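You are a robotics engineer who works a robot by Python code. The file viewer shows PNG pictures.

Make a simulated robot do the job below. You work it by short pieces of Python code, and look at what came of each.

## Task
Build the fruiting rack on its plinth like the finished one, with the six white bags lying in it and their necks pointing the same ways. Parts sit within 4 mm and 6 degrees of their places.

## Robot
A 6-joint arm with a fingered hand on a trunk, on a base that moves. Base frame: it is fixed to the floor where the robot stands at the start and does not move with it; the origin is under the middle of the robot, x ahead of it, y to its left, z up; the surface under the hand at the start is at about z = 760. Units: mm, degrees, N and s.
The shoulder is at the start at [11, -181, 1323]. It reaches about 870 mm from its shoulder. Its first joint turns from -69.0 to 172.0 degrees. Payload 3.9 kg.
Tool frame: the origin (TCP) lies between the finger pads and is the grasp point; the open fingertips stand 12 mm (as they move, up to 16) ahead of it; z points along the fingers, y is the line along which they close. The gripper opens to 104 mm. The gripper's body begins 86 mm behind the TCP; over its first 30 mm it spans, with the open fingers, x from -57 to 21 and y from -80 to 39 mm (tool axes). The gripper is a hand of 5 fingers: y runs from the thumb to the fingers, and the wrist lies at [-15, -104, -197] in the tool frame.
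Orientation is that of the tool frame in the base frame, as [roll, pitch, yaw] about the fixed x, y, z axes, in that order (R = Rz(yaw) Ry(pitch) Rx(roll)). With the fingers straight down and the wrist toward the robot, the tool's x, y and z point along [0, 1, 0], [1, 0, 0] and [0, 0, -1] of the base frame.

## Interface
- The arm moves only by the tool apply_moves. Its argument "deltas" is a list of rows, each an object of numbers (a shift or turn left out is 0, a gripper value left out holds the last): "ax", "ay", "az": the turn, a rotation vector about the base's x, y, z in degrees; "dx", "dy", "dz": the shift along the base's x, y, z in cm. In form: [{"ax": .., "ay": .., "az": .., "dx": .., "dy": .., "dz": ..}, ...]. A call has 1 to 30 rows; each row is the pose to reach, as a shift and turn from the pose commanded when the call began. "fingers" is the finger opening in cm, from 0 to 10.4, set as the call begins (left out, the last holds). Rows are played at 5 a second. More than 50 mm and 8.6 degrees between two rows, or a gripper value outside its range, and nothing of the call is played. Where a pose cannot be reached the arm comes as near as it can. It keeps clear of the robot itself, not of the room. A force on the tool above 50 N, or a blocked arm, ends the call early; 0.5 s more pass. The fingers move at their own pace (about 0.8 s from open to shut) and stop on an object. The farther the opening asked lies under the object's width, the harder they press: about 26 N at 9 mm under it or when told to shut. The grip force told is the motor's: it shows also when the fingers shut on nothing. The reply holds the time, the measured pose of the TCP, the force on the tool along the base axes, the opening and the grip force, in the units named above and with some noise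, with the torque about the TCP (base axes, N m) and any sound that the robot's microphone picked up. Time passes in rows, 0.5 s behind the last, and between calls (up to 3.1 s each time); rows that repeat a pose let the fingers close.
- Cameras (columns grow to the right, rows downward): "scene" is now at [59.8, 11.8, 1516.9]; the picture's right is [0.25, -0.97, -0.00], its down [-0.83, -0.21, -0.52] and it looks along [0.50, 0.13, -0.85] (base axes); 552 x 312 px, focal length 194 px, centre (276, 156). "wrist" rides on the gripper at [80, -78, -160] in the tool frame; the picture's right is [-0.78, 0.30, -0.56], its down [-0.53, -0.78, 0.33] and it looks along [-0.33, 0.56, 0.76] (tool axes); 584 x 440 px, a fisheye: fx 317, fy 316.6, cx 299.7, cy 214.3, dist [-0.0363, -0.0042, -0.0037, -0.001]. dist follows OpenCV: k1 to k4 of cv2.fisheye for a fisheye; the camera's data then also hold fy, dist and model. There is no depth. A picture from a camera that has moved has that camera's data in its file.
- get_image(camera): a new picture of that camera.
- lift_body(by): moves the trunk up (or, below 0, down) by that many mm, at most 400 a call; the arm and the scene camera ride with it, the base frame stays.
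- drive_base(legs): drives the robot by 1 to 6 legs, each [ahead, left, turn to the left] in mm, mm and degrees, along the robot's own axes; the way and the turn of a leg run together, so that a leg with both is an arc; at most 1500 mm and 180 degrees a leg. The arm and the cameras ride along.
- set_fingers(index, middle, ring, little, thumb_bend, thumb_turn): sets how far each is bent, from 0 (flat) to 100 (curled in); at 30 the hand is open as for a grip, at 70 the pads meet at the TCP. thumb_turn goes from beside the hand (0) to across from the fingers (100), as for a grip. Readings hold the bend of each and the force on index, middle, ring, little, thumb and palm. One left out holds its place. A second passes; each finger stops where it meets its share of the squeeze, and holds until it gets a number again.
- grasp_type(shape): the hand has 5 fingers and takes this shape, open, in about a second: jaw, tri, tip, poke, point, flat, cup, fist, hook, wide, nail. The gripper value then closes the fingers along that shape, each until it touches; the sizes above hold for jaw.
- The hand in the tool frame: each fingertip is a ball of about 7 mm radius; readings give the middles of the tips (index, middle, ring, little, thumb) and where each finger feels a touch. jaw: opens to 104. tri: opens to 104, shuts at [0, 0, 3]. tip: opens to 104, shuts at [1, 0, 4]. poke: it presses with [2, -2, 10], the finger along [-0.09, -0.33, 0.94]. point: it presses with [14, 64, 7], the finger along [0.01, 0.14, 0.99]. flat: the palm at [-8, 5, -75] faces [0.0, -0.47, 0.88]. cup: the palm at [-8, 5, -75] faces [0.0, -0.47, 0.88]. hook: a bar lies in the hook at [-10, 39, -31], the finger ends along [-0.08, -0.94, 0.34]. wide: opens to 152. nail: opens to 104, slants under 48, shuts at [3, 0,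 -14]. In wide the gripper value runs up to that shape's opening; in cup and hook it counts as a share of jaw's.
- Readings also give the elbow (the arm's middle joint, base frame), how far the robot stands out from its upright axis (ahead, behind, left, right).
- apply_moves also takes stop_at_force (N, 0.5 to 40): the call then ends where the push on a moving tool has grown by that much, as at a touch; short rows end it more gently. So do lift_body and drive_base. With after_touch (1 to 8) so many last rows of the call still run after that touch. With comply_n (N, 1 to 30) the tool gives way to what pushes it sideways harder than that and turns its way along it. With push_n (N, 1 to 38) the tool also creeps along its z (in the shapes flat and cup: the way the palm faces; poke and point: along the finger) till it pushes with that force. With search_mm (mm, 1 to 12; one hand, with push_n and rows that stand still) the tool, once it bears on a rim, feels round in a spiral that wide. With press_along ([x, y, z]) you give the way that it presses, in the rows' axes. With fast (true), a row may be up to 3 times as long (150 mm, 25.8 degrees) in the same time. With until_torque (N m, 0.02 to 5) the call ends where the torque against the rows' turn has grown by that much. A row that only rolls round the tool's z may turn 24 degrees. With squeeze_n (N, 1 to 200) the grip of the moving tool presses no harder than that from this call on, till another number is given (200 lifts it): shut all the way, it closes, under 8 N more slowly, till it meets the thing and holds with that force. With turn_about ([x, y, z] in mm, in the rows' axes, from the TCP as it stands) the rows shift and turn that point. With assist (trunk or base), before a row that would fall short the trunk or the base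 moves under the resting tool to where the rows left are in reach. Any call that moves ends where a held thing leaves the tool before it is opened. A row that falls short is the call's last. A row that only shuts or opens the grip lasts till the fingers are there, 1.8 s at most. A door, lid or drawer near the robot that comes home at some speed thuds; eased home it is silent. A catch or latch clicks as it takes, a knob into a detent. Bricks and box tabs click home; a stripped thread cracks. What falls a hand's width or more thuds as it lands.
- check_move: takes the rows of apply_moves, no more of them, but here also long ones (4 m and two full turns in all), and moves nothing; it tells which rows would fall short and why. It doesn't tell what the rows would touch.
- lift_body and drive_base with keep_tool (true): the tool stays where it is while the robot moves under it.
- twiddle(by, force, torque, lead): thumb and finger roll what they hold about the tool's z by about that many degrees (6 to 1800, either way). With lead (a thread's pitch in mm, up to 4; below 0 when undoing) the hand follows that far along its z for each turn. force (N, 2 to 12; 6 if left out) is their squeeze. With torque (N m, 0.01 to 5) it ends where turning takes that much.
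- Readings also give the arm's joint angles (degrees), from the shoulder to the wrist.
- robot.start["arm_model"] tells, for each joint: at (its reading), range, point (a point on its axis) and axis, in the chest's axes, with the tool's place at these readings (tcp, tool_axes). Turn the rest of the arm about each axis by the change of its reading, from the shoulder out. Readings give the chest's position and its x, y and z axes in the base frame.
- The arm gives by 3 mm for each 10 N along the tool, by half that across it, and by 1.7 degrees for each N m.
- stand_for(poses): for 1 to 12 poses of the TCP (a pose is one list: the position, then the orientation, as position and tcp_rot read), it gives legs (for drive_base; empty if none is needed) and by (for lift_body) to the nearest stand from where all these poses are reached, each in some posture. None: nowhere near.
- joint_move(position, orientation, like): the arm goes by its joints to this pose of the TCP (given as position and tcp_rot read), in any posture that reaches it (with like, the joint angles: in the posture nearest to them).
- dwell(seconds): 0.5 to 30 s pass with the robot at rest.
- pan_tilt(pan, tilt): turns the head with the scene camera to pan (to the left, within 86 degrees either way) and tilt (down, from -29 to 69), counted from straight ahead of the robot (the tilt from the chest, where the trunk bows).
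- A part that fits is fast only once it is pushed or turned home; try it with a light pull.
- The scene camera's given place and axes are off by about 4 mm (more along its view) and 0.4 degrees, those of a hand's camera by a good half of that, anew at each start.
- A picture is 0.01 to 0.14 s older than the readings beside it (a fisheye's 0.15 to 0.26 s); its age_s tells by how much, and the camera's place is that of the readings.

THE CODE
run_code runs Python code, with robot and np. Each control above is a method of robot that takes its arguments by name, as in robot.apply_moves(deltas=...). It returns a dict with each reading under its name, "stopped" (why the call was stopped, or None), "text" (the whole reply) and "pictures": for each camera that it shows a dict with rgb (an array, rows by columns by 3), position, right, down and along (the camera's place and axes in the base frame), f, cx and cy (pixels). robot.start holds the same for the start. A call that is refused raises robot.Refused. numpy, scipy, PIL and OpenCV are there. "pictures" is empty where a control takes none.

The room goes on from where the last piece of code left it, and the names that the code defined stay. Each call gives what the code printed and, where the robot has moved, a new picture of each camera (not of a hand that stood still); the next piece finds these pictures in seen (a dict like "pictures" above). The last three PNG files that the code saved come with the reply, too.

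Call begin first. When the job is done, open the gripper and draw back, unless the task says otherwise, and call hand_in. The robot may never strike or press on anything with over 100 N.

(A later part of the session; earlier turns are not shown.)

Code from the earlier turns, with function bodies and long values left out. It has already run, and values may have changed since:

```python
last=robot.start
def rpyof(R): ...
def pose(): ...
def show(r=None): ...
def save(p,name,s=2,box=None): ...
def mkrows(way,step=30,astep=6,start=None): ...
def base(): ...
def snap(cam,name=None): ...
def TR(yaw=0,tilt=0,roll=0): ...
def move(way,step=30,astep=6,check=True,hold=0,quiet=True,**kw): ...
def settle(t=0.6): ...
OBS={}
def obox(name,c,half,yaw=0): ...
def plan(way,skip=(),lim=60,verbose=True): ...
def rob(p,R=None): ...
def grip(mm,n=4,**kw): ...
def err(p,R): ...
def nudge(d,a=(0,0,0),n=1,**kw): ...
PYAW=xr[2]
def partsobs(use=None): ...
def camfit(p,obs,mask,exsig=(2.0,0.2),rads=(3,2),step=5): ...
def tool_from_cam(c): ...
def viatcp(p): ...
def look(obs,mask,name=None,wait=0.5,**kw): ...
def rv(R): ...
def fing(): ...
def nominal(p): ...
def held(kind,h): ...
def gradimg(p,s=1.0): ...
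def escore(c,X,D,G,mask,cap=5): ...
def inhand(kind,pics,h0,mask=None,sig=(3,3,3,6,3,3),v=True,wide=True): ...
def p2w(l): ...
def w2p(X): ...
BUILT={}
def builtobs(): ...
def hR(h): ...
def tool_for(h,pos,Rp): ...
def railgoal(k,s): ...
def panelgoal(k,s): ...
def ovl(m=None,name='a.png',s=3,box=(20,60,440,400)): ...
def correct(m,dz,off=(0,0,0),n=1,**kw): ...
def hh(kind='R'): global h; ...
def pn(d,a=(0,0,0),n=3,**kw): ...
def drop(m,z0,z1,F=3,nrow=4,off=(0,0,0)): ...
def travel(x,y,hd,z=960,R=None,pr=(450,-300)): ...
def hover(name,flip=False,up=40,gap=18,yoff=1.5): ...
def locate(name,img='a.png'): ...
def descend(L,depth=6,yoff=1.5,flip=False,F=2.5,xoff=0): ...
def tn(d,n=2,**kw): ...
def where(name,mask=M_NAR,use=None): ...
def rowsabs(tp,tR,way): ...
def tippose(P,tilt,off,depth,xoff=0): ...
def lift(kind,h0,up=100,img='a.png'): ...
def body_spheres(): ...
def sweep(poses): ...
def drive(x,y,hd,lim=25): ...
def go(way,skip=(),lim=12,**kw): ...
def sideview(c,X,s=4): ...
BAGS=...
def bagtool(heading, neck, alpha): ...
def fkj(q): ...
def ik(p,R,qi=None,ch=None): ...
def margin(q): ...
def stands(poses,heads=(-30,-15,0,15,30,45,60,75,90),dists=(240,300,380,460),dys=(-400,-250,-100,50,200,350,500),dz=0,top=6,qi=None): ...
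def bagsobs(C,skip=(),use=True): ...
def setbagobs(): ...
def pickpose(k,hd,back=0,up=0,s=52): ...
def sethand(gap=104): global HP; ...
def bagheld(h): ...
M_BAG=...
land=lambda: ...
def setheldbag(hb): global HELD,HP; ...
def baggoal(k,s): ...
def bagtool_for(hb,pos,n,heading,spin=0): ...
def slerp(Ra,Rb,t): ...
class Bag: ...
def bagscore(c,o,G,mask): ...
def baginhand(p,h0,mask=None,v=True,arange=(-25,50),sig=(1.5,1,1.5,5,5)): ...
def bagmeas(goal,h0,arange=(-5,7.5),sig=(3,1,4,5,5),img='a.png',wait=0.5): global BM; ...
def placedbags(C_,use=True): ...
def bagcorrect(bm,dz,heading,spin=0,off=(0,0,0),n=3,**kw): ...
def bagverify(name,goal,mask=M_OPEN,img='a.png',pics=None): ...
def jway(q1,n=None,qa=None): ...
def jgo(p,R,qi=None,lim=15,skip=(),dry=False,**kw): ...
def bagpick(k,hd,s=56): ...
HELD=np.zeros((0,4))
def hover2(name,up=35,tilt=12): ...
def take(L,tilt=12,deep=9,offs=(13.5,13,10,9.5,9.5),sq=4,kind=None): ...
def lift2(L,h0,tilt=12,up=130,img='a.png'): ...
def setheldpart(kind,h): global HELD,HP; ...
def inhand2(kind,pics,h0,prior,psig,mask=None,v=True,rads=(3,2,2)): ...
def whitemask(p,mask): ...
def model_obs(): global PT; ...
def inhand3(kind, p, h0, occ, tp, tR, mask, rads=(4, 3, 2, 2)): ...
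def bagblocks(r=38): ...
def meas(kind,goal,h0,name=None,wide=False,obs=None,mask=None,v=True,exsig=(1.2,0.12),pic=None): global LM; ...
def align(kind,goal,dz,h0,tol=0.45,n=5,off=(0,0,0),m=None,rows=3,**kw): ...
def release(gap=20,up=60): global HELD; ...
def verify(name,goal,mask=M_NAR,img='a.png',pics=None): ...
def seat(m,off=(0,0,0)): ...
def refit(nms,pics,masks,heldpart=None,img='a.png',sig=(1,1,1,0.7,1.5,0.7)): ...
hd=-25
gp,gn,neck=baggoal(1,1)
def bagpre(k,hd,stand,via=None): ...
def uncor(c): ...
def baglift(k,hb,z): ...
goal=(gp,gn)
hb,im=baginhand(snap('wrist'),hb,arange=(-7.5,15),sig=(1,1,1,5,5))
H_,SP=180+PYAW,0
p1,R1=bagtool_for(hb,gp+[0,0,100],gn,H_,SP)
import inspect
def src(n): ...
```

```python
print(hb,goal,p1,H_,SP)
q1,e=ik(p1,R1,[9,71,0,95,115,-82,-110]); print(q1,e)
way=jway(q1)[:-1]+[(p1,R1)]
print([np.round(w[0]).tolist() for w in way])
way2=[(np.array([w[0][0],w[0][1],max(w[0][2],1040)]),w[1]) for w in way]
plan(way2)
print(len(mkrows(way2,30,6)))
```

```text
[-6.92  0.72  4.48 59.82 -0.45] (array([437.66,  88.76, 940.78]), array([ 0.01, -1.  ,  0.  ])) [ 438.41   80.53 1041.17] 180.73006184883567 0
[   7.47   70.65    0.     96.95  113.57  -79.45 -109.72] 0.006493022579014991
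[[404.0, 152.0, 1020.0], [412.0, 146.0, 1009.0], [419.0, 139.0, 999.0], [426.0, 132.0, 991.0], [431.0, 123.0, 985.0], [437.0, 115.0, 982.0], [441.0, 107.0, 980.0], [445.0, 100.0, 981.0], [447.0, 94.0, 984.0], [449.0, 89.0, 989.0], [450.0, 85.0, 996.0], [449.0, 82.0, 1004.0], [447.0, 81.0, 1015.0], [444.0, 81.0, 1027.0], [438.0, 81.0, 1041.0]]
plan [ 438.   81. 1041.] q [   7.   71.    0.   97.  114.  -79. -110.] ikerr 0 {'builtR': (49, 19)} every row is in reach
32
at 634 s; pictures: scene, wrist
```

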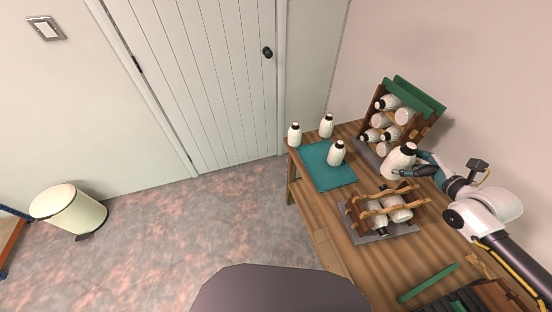

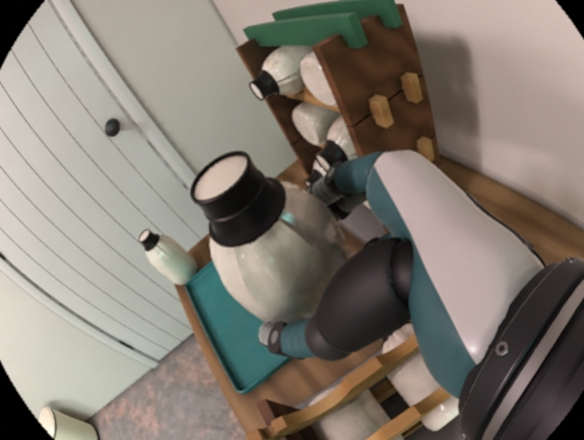

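```python
move(way2[:7]); print(fing()); move(way2[7:]); print(fing()); show()
bm=bagmeas(goal,hb,sig=(1,1,1.5,5,5))
```

```text
{'gap': 65.4, 'ff': 10.0, 'f': [4.8, 4.1, 0.1, 0.1, 9.2, 0.0], 'F': [-0.4, -1.0, -3.9], 'T': [0.0, -0.01, -0.01], 'tips': [[8.4, 40.3, 4.2], [-8.4, 41.1, 3.9], [-25.7, -4.6, -66.0], [-37.2, -6.5, -71.1], [0.9, -41.0, 3.2]]}
{'gap': 65.1, 'ff': 10.0, 'f': [5.0, 4.4, 0.0, 0.1, 9.4, 0.0], 'F': [-0.2, 0.4, -2.7], 'T': [0.02, 0.03, 0.02], 'tips': [[8.4, 40.3, 4.2], [-8.4, 41.1, 3.9], [-25.7, -4.6, -66.0], [-37.2, -6.5, -71.1], [0.4, -40.6, 3.0]]}
t 641.7 pos [436.2, 79.7, 1042.0] rot [180.0, 30.4, -89.8] F [-0.2, 0.4, -2.7] T [0.02, 0.03, 0.02] gap 65.1 ff 10.0 [5.0, 4.4, 0.0, 0.1, 9.4, 0.0] stop None
   q [5.3, 73.2, 0.0, 99.1, 115.6, -76.4, -109.7] elbow [428.6, -301.9, 1229.8] base [-66.9, -216.2, 74.5] trunk [-426.0, 31.0]
hb [-6.34 -0.07  3.85 60.91  0.5 ] | err [-0.17 -2.48 98.95] cap err [-1.99 -2.43 96.71] n [-0.02 -1.   -0.03] F [-0.1, 0.2, -3.0] [5.1, 4.5, 0.0, 0.0, 9.2, 0.0] shift [ 1.25 -0.94 -2.27]
at 642 s; pictures: scene, wrist, a.png
```

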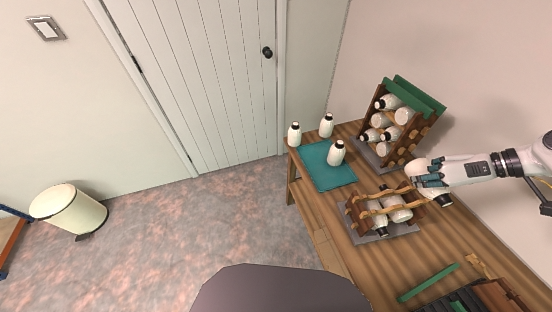

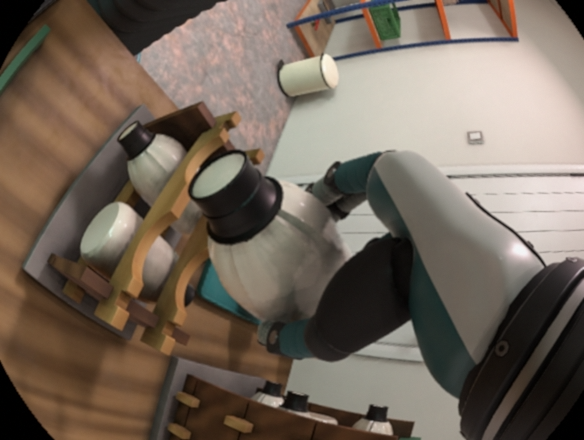

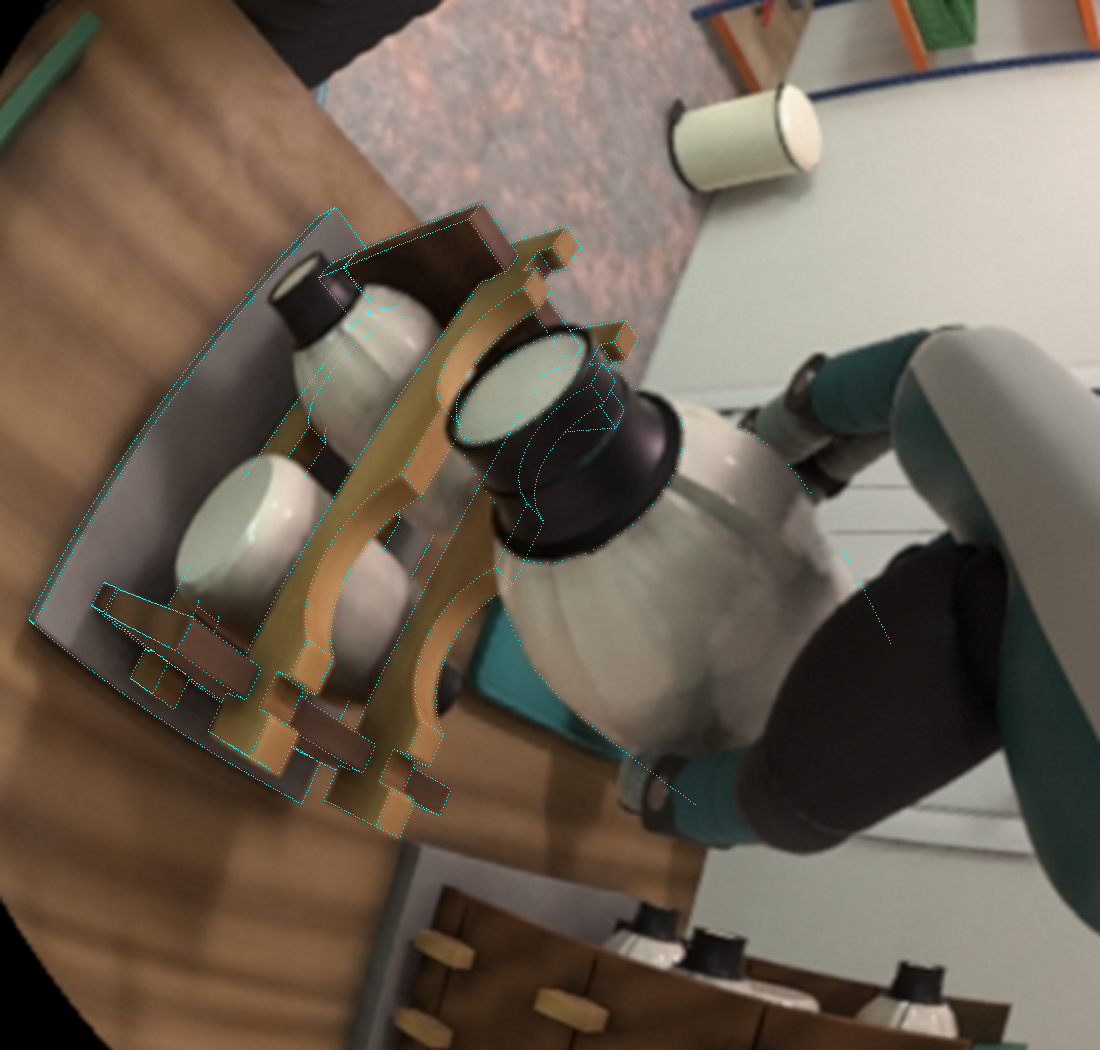

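```python
bagcorrect(bm,45,H_,SP,stop_at_force=3); bm=bagmeas(goal,bm['hb'],sig=(1,1,1.5,5,5),img=None)
bagcorrect(bm,10,H_,SP,stop_at_force=3); bm=bagmeas(goal,bm['hb'],sig=(1,1,1.5,5,5)); show()
```

```text
bagcorrect [  0.29   2.49 -53.77] [-1.46  0.04  1.19] free
hb [-6.52 -0.42  3.52 61.04  0.41] | err [ 0.14  0.35 44.75] cap err [ 0.09  0.35 44.78] n [-0. -1.  0.] F [0.5, -0.7, -2.6] [4.9, 4.6, 0.0, 0.1, 9.2, 0.1] shift [ 0.21 -0.31 -1.64]
bagcorrect [ -0.13  -0.35 -34.75] [ 0.02 -0.14  0.03] free
hb [-6.62 -0.1   3.55 61.29  0.09] | err [-0.14 -0.4  10.54] cap err [ 1.15 -0.39 10.37] n [ 0.01 -1.   -0.  ] F [-0.1, 0.6, -2.7] [4.9, 4.6, 0.1, 0.1, 9.3, 0.0] shift [ 0.04 -0.25 -1.45]
t 647.6 pos [437.6, 81.1, 952.7] rot [-179.7, 28.7, -88.0] F [-0.1, 0.6, -2.7] T [0.0, 0.02, 0.04] gap 65.1 ff 9.9 [4.9, 4.6, 0.1, 0.1, 9.3, 0.0] stop None
   q [7.8, 57.5, 0.0, 91.3, 100.6, -84.2, -115.1] elbow [392.9, -280.6, 1151.2] base [-66.9, -216.2, 74.5] trunk [-426.0, 31.0]
at 648 s; pictures: scene, wrist, a.png
```

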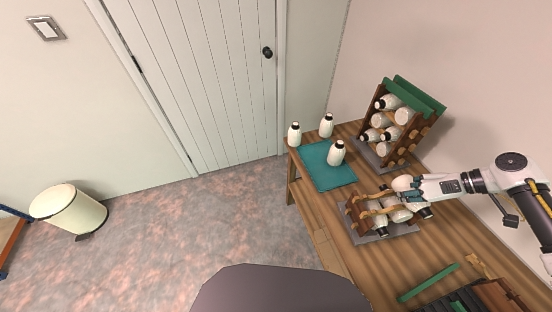

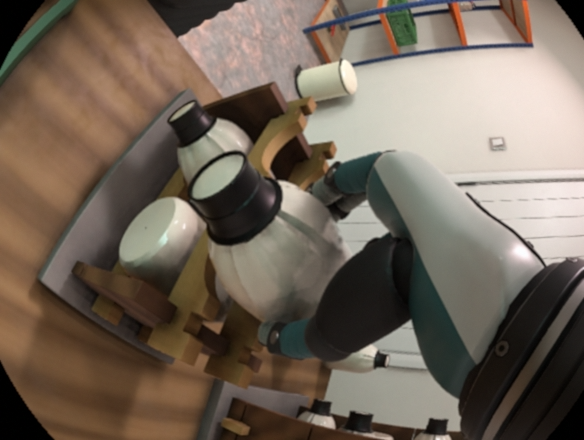

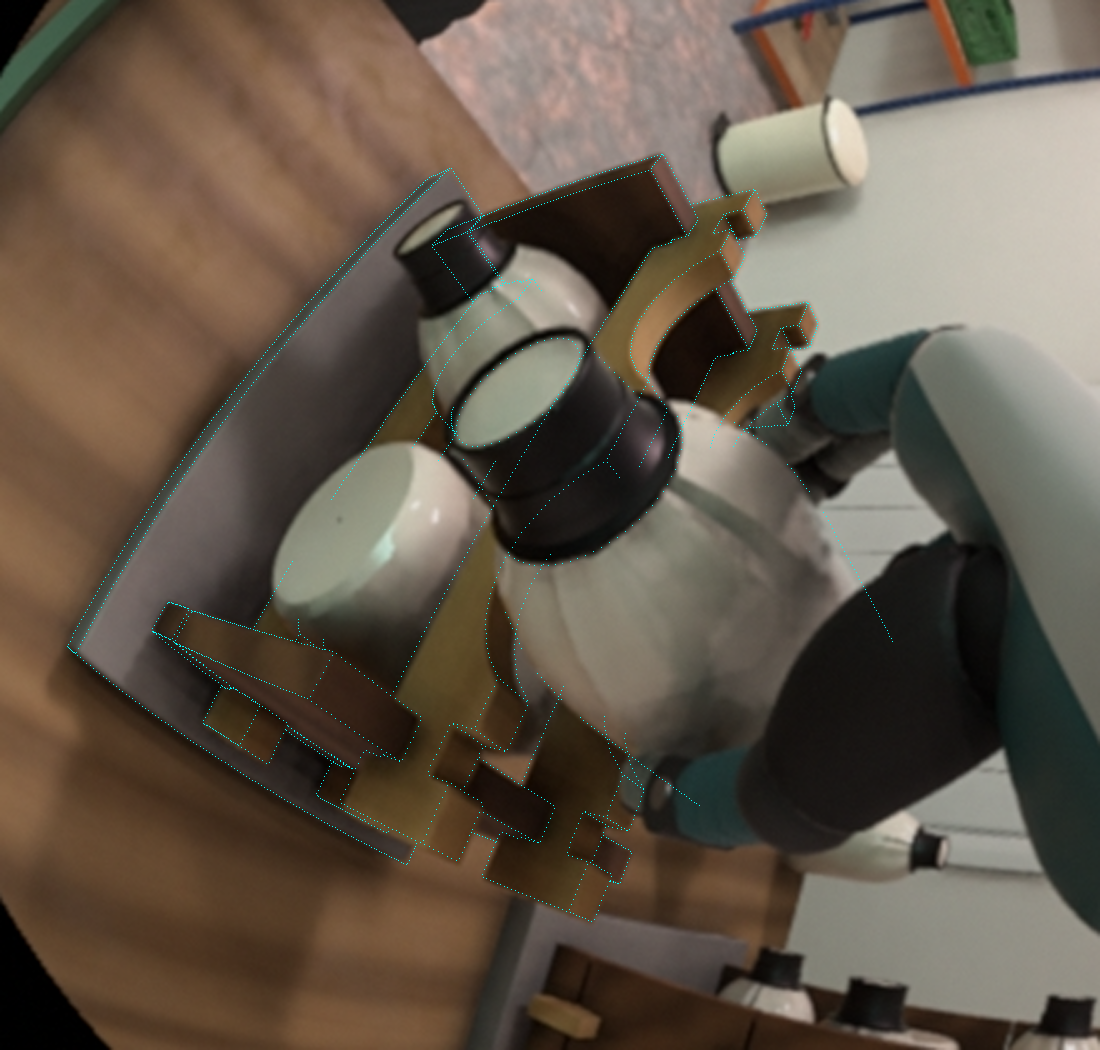

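```python
bagcorrect(bm,-6,H_,SP,n=6,stop_at_force=2.8); bm=bagmeas(goal,bm['hb'],sig=(1,1,1.5,5,5)); show()
```

```text
bagcorrect [  0.03   0.4  -16.53] [-0.12  0.28 -0.84] stopped in row 5: the force on
hb [-6.64 -0.45  3.13 62.25  0.18] | err [ 0.71 -0.33  1.04] cap err [ 1.03 -0.31 -0.72] n [ 0.   -1.   -0.02] F [-0.2, 0.8, -1.9] [4.4, 4.7, 0.1, 0.0, 9.3, 0.0] shift [ 1.07 -1.4  -0.95]
t 649.7 pos [437.0, 82.5, 942.3] rot [-179.8, 28.8, -88.6] F [-0.2, 0.8, -1.9] T [-0.03, 0.02, -0.02] gap 66.1 ff 10.2 [4.4, 4.7, 0.1, 0.0, 9.3, 0.0] stop None
   q [7.7, 56.2, 0.0, 90.3, 99.4, -84.0, -115.7] elbow [391.0, -277.6, 1144.9] base [-66.9, -216.2, 74.5] trunk [-425.0, 32.0]
at 650 s; pictures: scene, wrist, a.png
```

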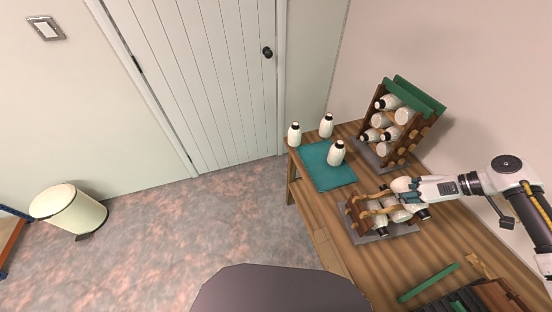

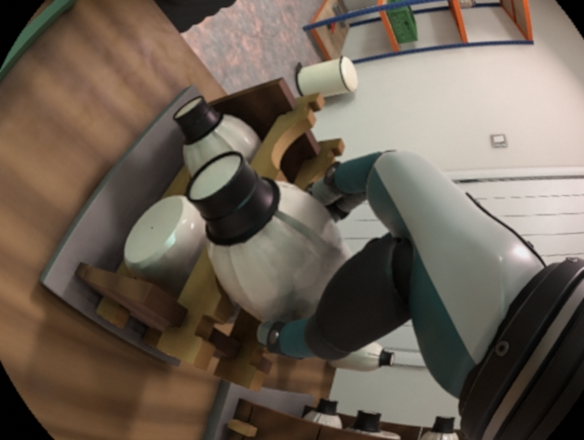

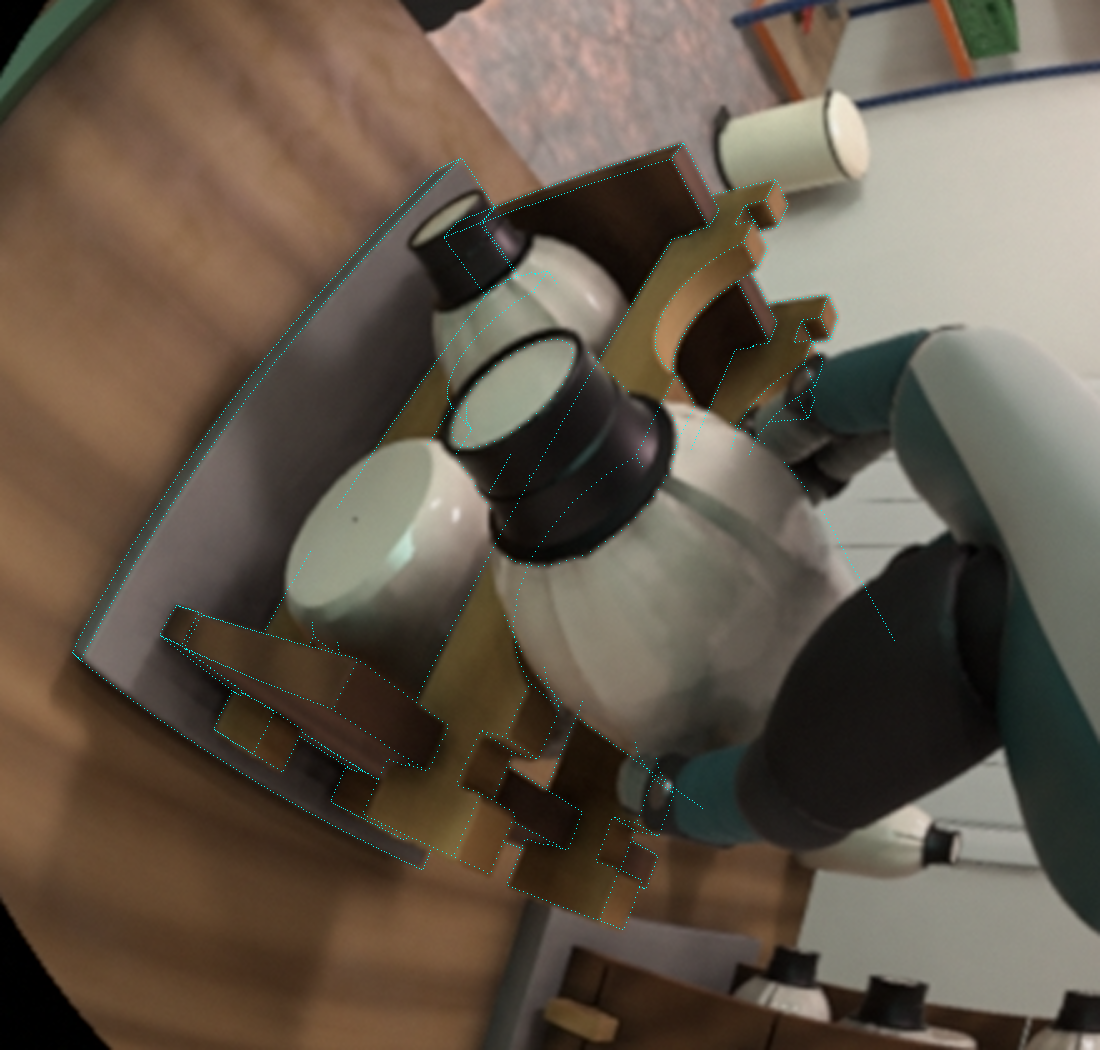

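```python
pn((0,0,-1.2),n=2); print(fing())
r=grip(86,6); print(fing(),r.get('touch'))
def bagaway(name,goal,gap=86):
    global HELD
    p,R=pose()
    r=nudge(-R[:,2]*25+[0,0,12],n=5,stop_at_force=3); print(r['stopped'],fing())
    r=nudge(-R[:,2]*15+[0,0,45],n=4)
    BUILT[name]=goal; HELD=np.zeros((0,4)); sethand(gap)
    return bagverify(name,goal,mask=M_BAG)
assert max(last['finger forces'])<1
bagaway('B3',goal)
```

```text
{'gap': 66.1, 'ff': 9.8, 'f': [4.3, 4.6, 0.0, 0.0, 9.4, 0.0], 'F': [-0.3, 0.1, 0.3], 'T': [0.0, 0.01, -0.03], 'tips': [[9.0, 40.6, 4.3], [-8.4, 41.1, 3.9], [-25.7, -4.6, -66.0], [-37.2, -6.5, -71.1], [-0.1, -40.8, 3.1]]}
{'gap': 86.8, 'ff': 0.0, 'f': [0.0, 0.0, 0.0, 0.0, 0.0, 0.0], 'F': [-0.3, -0.5, -0.1], 'T': [-0.02, -0.03, -0.02], 'tips': [[9.8, 50.0, 4.1], [-9.1, 49.9, 3.9], [-24.7, -6.3, -55.7], [-36.5, -8.0, -61.9], [-0.3, -51.1, 3.4]]} None
None {'gap': 86.8, 'ff': 0.1, 'f': [0.1, 0.0, 0.0, 0.2, 0.1, 0.0], 'F': [-1.2, -0.1, 0.0], 'T': [0.0, 0.02, -0.04], 'tips': [[9.8, 50.0, 4.1], [-9.1, 49.9, 3.9], [-24.7, -6.3, -55.7], [-36.5, -8.0, -61.9], [-0.3, -51.1, 3.4]]}
bagverify B3 [ 0.16  0.57 -1.56  0.61 -0.22]
at 657 s; pictures: scene, wrist, a.png
```

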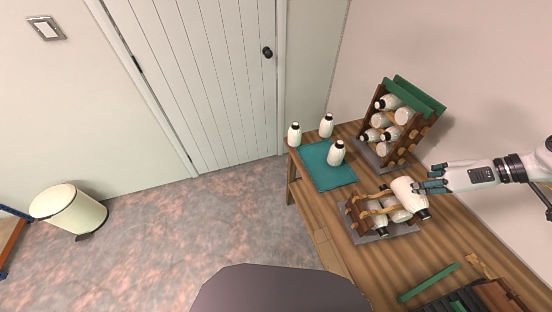

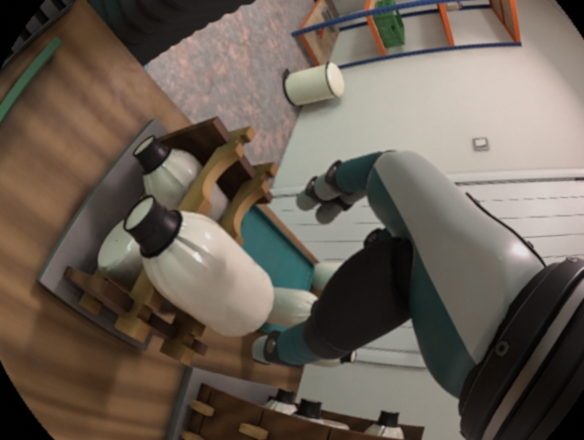

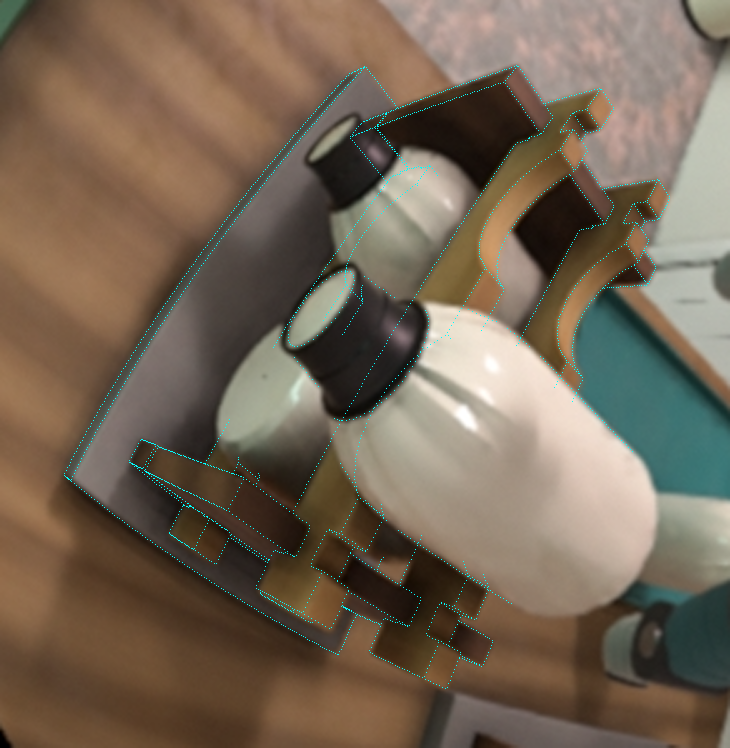

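```python
print({k:(np.round(v[0]).tolist(),np.round(v[1]).tolist(),round(v[2],1)) for k,v in OBS.items()})
obox('builtB1',p2w([0,0,159]),[86,90,37],PYAW)
g=baggoal(1,-1); print(g)
hb0=np.array([-6.5,0,4,60.5,0])
for sp in (12,):
    ps=[bagtool_for(hb0,g[0]+[0,0,dz],g[1],PYAW,sp) for dz in (100,0)]
    print(ps[1][0],rpyof(ps[1][1]))
    stands(ps,heads=(-10,0,10,20,30),dists=(240,300,380,460,540),dys=(200,300,400,500,580),top=8)
ps=[pickpose('C',-25,80,35,56),pickpose('C',-25,0,0,56)]
stands(ps,heads=(-10,0,10,20,30),dists=(240,300,380,460,540,600),dys=(50,150,220,280),top=8);
```

```text
{'table': ([478.0, 35.0, 730.0], [295.0, 615.0, 30.0], 7.7), 'wall': ([850.0, 85.0, 1200.0], [50.0, 2000.0, 1200.0], 7.7), 'model': ([580.0, 412.0, 940.0], [75.0, 135.0, 180.0], 8), 'shelf': ([680.0, -1075.0, 1010.0], [175.0, 520.0, 20.0], 7.7), 'shelf2': ([680.0, -1075.0, 1320.0], [175.0, 520.0, 30.0], 7.7), 'panels': ([590.0, -313.0, 810.0], [42.0, 135.0, 50.0], 7.5), 'built': ([390.0, 88.0, 802.0], [125.0, 66.0, 22.0], np.float64(0.7)), 'builtB': ([390.0, 88.0, 845.0], [84.0, 88.0, 37.0], np.float64(0.7)), 'builtP': ([390.0, 88.0, 855.0], [106.0, 65.0, 47.0], np.float64(0.7)), 'builtR': ([390.0, 88.0, 903.0], [122.0, 34.0, 17.0], np.float64(0.7)), 'bagC': ([335.0, 390.0, 815.0], [33.0, 33.0, 52.0], 8), 'bagCn': ([335.0, 390.0, 883.0], [16.0, 16.0, 20.0], 8), 'bagE': ([358.0, 584.0, 813.0], [33.0, 33.0, 52.0], 8), 'bagEn': ([358.0, 584.0, 881.0], [16.0, 16.0, 20.0], 8), 'bagF': ([168.0, 556.0, 813.0], [33.0, 33.0, 52.0], 8), 'bagFn': ([168.0, 556.0, 881.0], [16.0, 16.0, 20.0], 8)}
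(array([342.66,  87.55, 940.78]), array([-0.01,  1.  ,  0.  ]), 1)
[342.51  95.18 941.06] [166.28  28.79  84.02]
  43 (-130, 675, 0) [[-7, 64, 101, 20, -47, 20], [-2, 46, 89, 11, -39, 9]]
  43 (-261, 595, 10) [[14, 46, 90, 10, -59, 8], [12, 38, 77, 1, -45, 9]]
  42 (-191, 675, 0) [[17, 45, 88, 18, -55, -4], [15, 37, 76, 12, -41, -6]]
  41 (-328, 495, 20) [[16, 43, 88, 2, -65, 15], [13, 36, 76, -8, -51, 19]]
  39 (-395, 395, 30) [[21, 40, 81, -6, -69, 19], [19, 34, 68, -14, -54, 26]]
  39 (-272, 675, 10) [[19, 51, 75, 20, -49, -1], [19, 42, 61, 13, -36, -2]]
  38 (-342, 595, 20) [[15, 53, 75, 14, -52, 11], [17, 44, 60, 4, -38, 12]]
  38 (-315, 395, 30) [[-1, 53, 104, 1, -77, 36], [-1, 40, 91, -12, -64, 36]]
  44 (-339, 576, 30) [[-20, 52, 83, 58, 1, 68], [0, 40, 66, 98, -11, 11]]
  36 (-186, 636, 10) [[-22, 53, 99, 93, -9, 26], [-8, 31, 85, 83, -20, 15]]
  34 (-258, 576, 20) [[-20, 45, 95, 49, -7, 66], [-5, 29, 80, 67, -14, 32]]
  34 (-339, 576, 20) [[-1, 42, 80, 75, -19, 36], [15, 29, 58, 86, -21, 7]]
  33 (-266, 636, 10) [[-2, 43, 83, 87, -25, 22], [10, 28, 66, 87, -27, 4]]
  33 (-330, 506, 30) [[-16, 41, 85, 13, -4, 101], [1, 28, 71, 48, -9, 51]]
  29 (-125, 636, 0) [[-18, 44, 103, 83, -20, 25], [-8, 24, 90, 76, -28, 12]]
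  28 (-117, 576, 10) [[-34, 41, 110, 36, -5, 69], [-20, 23, 100, 58, -16, 32]]
at 657 s; pictures: none, as the robot has not moved
```

```python
def jpath(p,R,qi,zmin=None):
    q1,e=ik(p,R,qi); assert e<1,e
    way=jway(q1)[:-1]+[(np.array(p,float),R)]
    if zmin: way=[(np.array([w[0][0],w[0][1],max(w[0][2],zmin)]),w[1]) for w in way]
    print('q1',np.round(q1),[np.round(w[0]).tolist() for w in way][::2]); return way
def goway(way,skip=(),lim=15,**kw):
    w,em,t=plan(way,skip=skip); assert min(v[0] for v in w.values())>lim and t.startswith('every'),'no go'
    for i in range(0,len(way),7):
        r=move(way[i:i+7],**kw)
        if r['stopped']: break
    return r
show()
pc_,Rc_=rob((480,-310,1090),TR(10,15))
way=jpath(pc_,Rc_,[0,50,0,100,30,-50,20],1060); plan(way)
```

```text
t 656.7 pos [437.6, 62.9, 1033.6] rot [179.8, 28.9, -88.8] F [-0.3, 0.0, -0.7] T [-0.01, 0.02, 0.02] gap 86.8 ff 0.1 [0.0, 0.0, 0.1, 0.1, 0.0, 0.0] stop None
   q [1.3, 76.8, 0.0, 99.0, 119.4, -74.9, -112.4] elbow [431.4, -308.7, 1248.9] base [-66.9, -216.2, 74.5] trunk [-425.0, 32.0]
q1 [  8.  42.   0. 128.  37. -75.  17.] [[429.0, 64.0, 1060.0], [419.0, 75.0, 1060.0], [405.0, 95.0, 1060.0], [387.0, 122.0, 1060.0], [369.0, 151.0, 1065.0]]
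plan [ 360.  163. 1090.] q [  8.  42.   0. 128.  37. -74.  17.] ikerr 0 {'builtB1': (53, 0)} every row is in reach
at 657 s; pictures: scene, wrist
```

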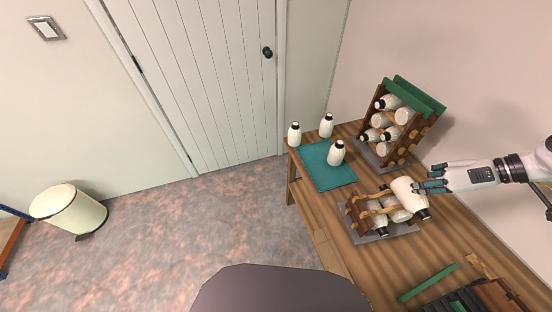

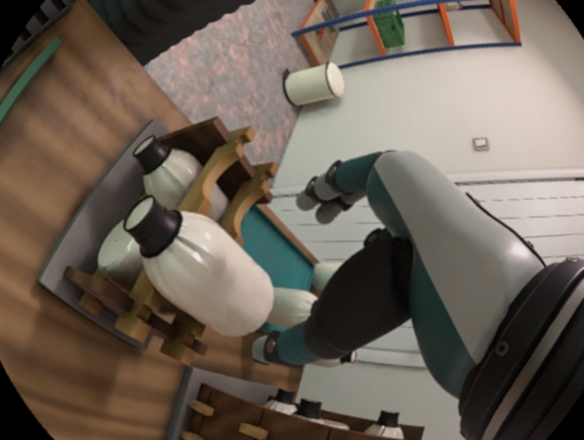

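```python
goway(way); grip(104,3,squeeze_n=10); sethand(104); show()
b=base()
for o in ([(-262,615,b[2]),(-262,615,10)],[(b[0],b[1],10),(-262,615,10)],[(-200,-150,b[2]),(-200,-150,10),(-262,615,10)]):
    print(o,{k:v for k,v in sweep(o).items() if v[0]<90})
```

```text
plan [ 360.  163. 1090.] q [  8.  42.   0. 128.  37. -74.  17.] ikerr 0 {'builtB1': (53, 0)} every row is in reach
t 668.0 pos [359.2, 162.9, 1091.1] rot [165.4, -0.1, 174.5] F [-0.4, -0.5, 0.3] T [0.01, 0.01, 0.02] gap 99.2 ff 0.1 [0.0, 0.0, 0.0, 0.0, 0.1, 0.0] stop None
   q [8.9, 41.1, 0.0, 128.4, 36.6, -76.3, 16.8] elbow [339.0, -247.2, 1083.1] base [-66.9, -216.2, 74.5] trunk [-425.0, 32.0]
[(-262, 615, np.float64(74.5)), (-262, 615, 10)] {'builtB1': (38, 27)}
[(np.float64(-66.9), np.float64(-216.2), 10), (-262, 615, 10)] {'shelf2': (76, 26), 'builtB1': (86, 4)}
[(-200, -150, np.float64(74.5)), (-200, -150, 10), (-262, 615, 10)] {'builtB1': (86, 4)}
at 668 s; pictures: scene, wrist
```

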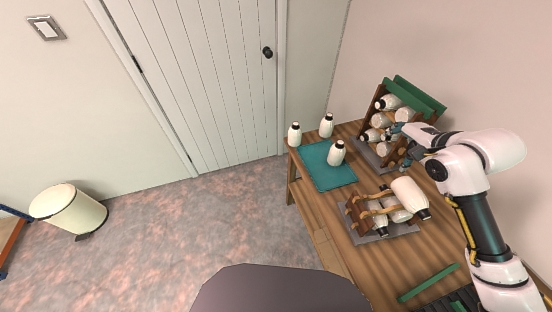

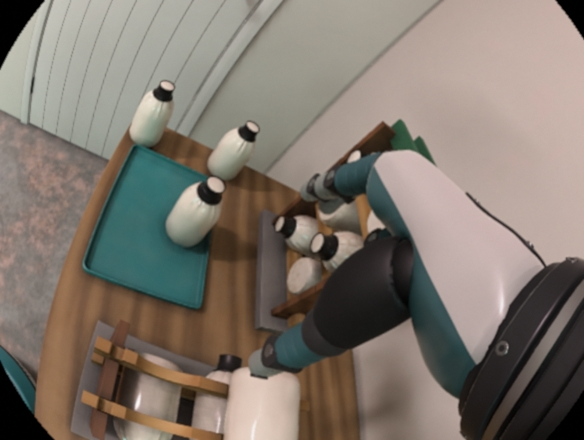

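```python
drive(-262,615,10); show()
p,R=pickpose('C',-25,80,35,56)
plan([(p+[-10,0,90],R),(p,R)])
```

```text
drive clearance [38, 76]
base [-262.8  620.9    9.8]
t 676.5 pos [265.9, 394.7, 1090.4] rot [165.3, 0.1, 109.6] F [0.4, -0.1, -0.1] T [0.0, 0.03, -0.07] gap 99.1 ff 0.1 [0.0, 0.0, 0.0, 0.0, 0.0, 0.1] stop None
   q [8.8, 41.3, 0.0, 128.4, 36.7, -76.1, 17.0] elbow [-116.7, 238.8, 1083.0] base [-262.8, 620.9, 9.8] trunk [-425.0, 32.0]
plan [304. 324. 896.] q [ -3.  41.   0.  87.  81. -24.  27.] ikerr 0 {'builtB': (43, 10), 'bagC': (52, 4), 'builtB1': (37, 10)} every row is in reach
at 677 s; pictures: scene, wrist
```

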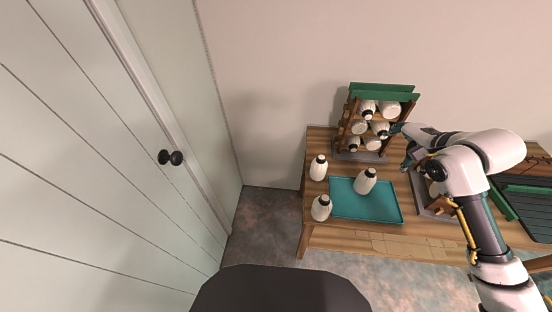

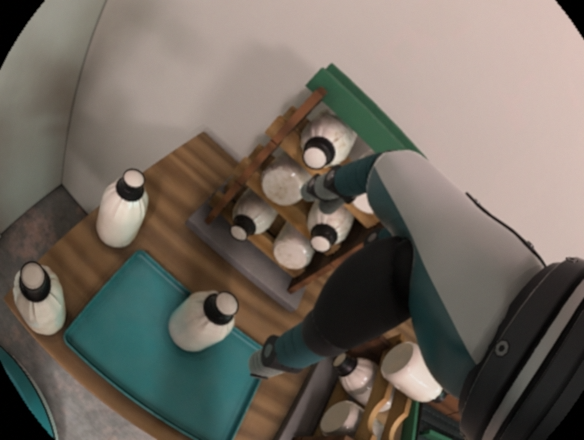

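```python
bagpre('C',-25,None)
```

```text
plan [304. 324. 896.] q [ -3.  41.   0.  87.  81. -24.  27.] ikerr 0 {'builtB': (43, 10), 'bagC': (52, 4), 'builtB1': (37, 10)} every row is in reach
t 681.4 pos [304.2, 325.9, 898.1] rot [-179.6, -60.0, 64.7] F [0.7, 0.6, 0.5] T [-0.04, -0.01, -0.01] gap 99.1 ff 0.0 [0.0, 0.0, 0.1, 0.0, 0.0, 0.1] stop None
   q [-3.9, 40.5, 0.0, 88.8, 77.1, -23.6, 30.6] elbow [-171.1, 235.3, 1068.8] base [-262.8, 620.9, 9.8] trunk [-425.0, 32.0]
bag C shift [0.28 0.56]
at 681 s; pictures: scene, wrist, a.png
```

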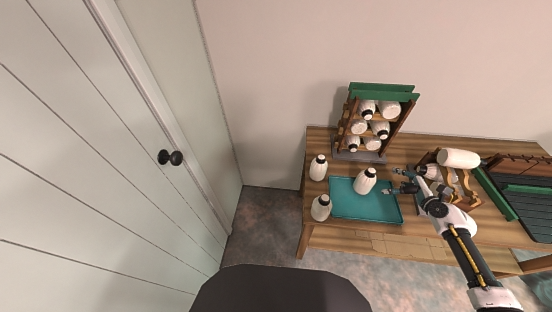

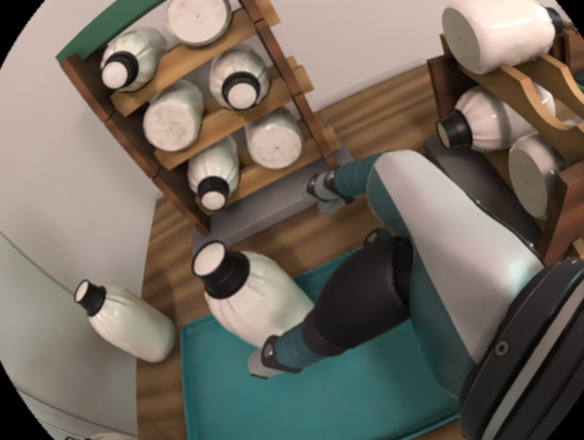

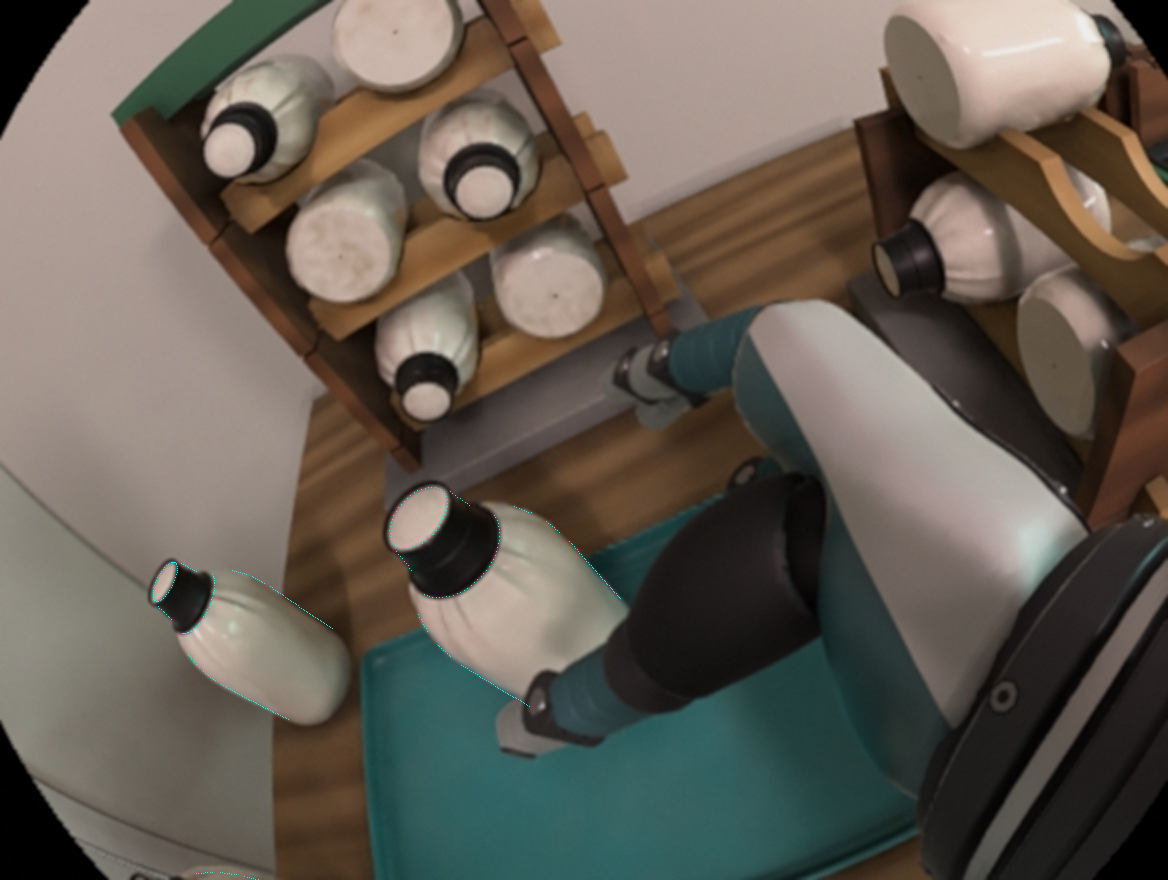

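```python
hb,im=bagpick('C',-25)
hb=baglift('C',hb,1060); show()
```

```text
plan [332. 389. 821.] q [  8.  26.   0.  71.  80. -26.  10.] ikerr 0 {'table': (35, 7), 'builtB': (53, 10), 'builtB1': (51, 13)} every row is in reach
[42.0, 43.0, 100.0, 100.0, 46.0, 99.0] {'gap': 67.5, 'ff': 10.6, 'f': [4.0, 4.6, 0.0, 0.1, 9.2, 0.1], 'F': [-0.8, 1.0, 0.2], 'T': [0.01, 0.04, -0.01], 'tips': [[9.0, 43.3, 4.0], [-8.9, 43.7, 5.0], [-25.2, -5.2, -64.1], [-36.5, -6.2, -69.8], [1.0, -38.7, 3.4]]} [[8.3, 38.1, 3.4], [-8.0, 37.6, 3.3], None, None, [-0.8, -34.2, 2.6]]
bag in hand [-4.77  3.9   3.6  59.87 -0.77] [np.float64(12.9), np.float64(12.9), np.float64(12.9), np.float64(11.3)]
{'gap': 66.8, 'ff': 10.1, 'f': [4.1, 4.7, 0.1, 0.1, 8.8, 0.1], 'F': [0.9, 0.2, -2.6], 'T': [-0.01, 0.0, -0.03], 'tips': [[7.3, 42.9, 3.9], [-8.9, 43.7, 5.0], [-26.1, -4.2, -65.6], [-37.0, -5.7, -70.6], [1.0, -38.7, 3.4]]}
bag in hand [-5.24  3.57  2.66 58.21 -0.74] [np.float64(12.8), np.float64(12.8), np.float64(12.8), np.float64(12.8)]
plan [ 324.  373. 1060.] q [ -2.  48.   0. 110.  48. -36.  73.] ikerr 0 {} every row is in reach
t 693.3 pos [323.6, 373.3, 1060.1] rot [-179.5, -60.0, 64.5] F [-0.2, 0.7, -3.0] T [0.0, -0.04, -0.04] gap 66.7 ff 10.1 [3.9, 4.7, 0.0, 0.1, 8.7, 0.1] stop None
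   q [-1.5, 47.7, 0.0, 111.3, 46.6, -36.2, 73.7] elbow [-155.2, 206.3, 1100.2] base [-262.8, 620.9, 9.8] trunk [-425.0, 32.0]
at 693 s; pictures: scene, wrist, a.png
```

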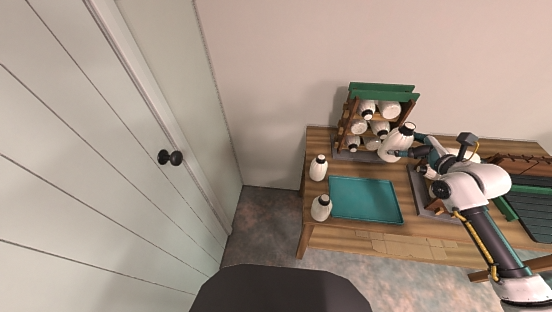

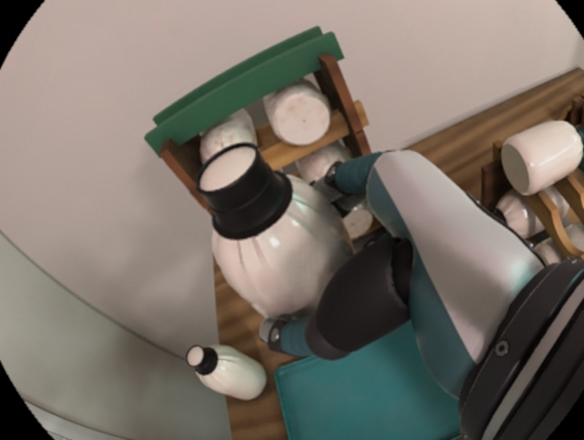

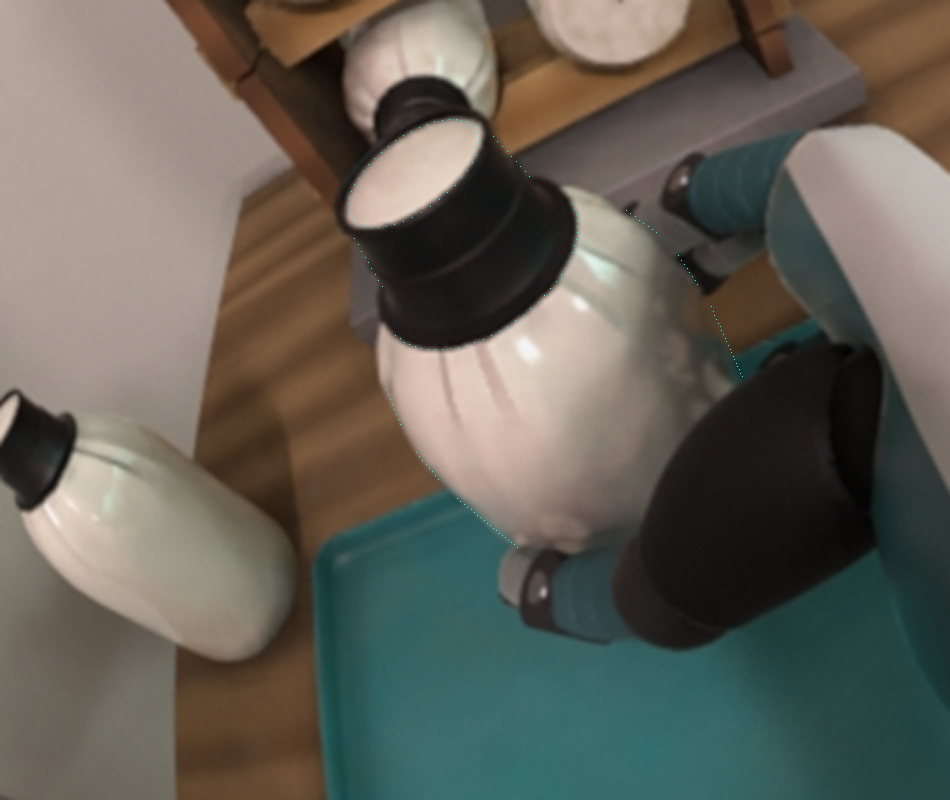

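```python
goal=gp,gn=baggoal(1,-1)[:2]; H_,SP=PYAW,12
p1,R1=bagtool_for(hb,gp+[0,0,105],gn,H_,SP)
way=jpath(p1,R1,[14,46,0,90,10,-59,8],1046)
goway(way); print(fing())
bm=bagmeas(goal,hb,sig=(1,1,1.5,5,5))
```

```text
q1 [ 13.  49.   0.  88.  10. -57.   8.] [[339.0, 328.0, 1046.0], [354.0, 212.0, 1046.0], [339.0, 93.0, 1046.0]]
plan [ 339.   93. 1046.] q [ 13.  49.   0.  88.  10. -58.   8.] ikerr 0 {'builtB1': (13, 19)} every row is in reach
Traceback (most recent call last):
  File "code122", line 4, in <module>
    goway(way); print(fing())
    ~~~~~^^^^^
  File "code117", line 7, in goway
    w,em,t=plan(way,skip=skip); assert min(v[0] for v in w.values())>lim and t.startswith('every'),'no go'
                                       ^^^^^^^^^^^^^^^^^^^^^^^^^^^^^^^^^^^^^^^^^^^^^^^^^^^^^^^^^^^
AssertionError: no go
at 693 s; pictures: scene, wrist
```

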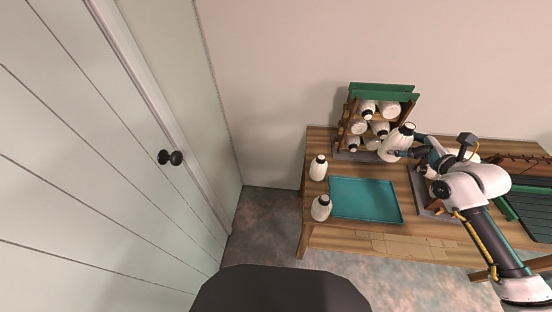

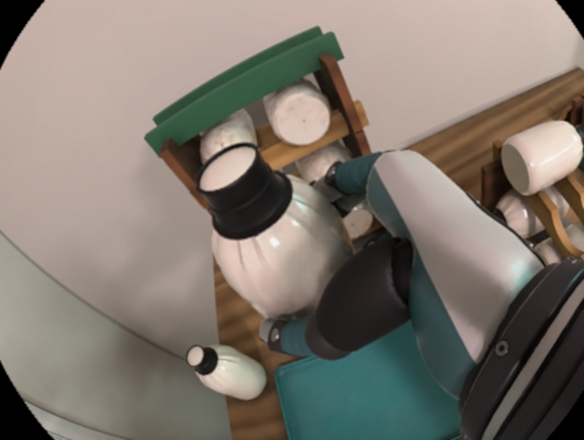

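```python
p1,R1=bagtool_for(hb,gp+[0,0,120],gn,H_,SP)
way=jpath(p1,R1,[14,46,0,90,10,-59,8],1070)
goway(way); print(fing())
bm=bagmeas(goal,hb,sig=(1,1,1.5,5,5))
```

```text
q1 [ 14.  50.   0.  89.  11. -59.   8.] [[338.0, 329.0, 1070.0], [354.0, 213.0, 1070.0], [339.0, 93.0, 1070.0]]
plan [ 339.   93. 1070.] q [ 14.  51.   0.  90.  12. -61.   8.] ikerr 0 {'builtB1': (37, 19)} every row is in reach
{'gap': 66.6, 'ff': 10.5, 'f': [4.5, 4.1, 0.0, 0.0, 9.2, 0.1], 'F': [0.1, 0.4, -2.6], 'T': [-0.02, 0.05, 0.02], 'tips': [[8.9, 42.0, 4.0], [-9.2, 41.9, 4.5], [-26.1, -4.2, -65.6], [-37.0, -5.7, -70.6], [1.0, -38.7, 3.4]]}
hb [-5.09  2.36  1.89 59.88 -0.32] | err [ -1.31   0.76 128.56] cap err [ -0.63   0.72 126.18] n [ 0.01  1.   -0.03] F [0.6, 0.3, -2.5] [4.5, 4.0, 0.0, 0.1, 9.2, 0.1] shift [ 0.13 -1.1  -1.19]
at 698 s; pictures: scene, wrist, a.png
```

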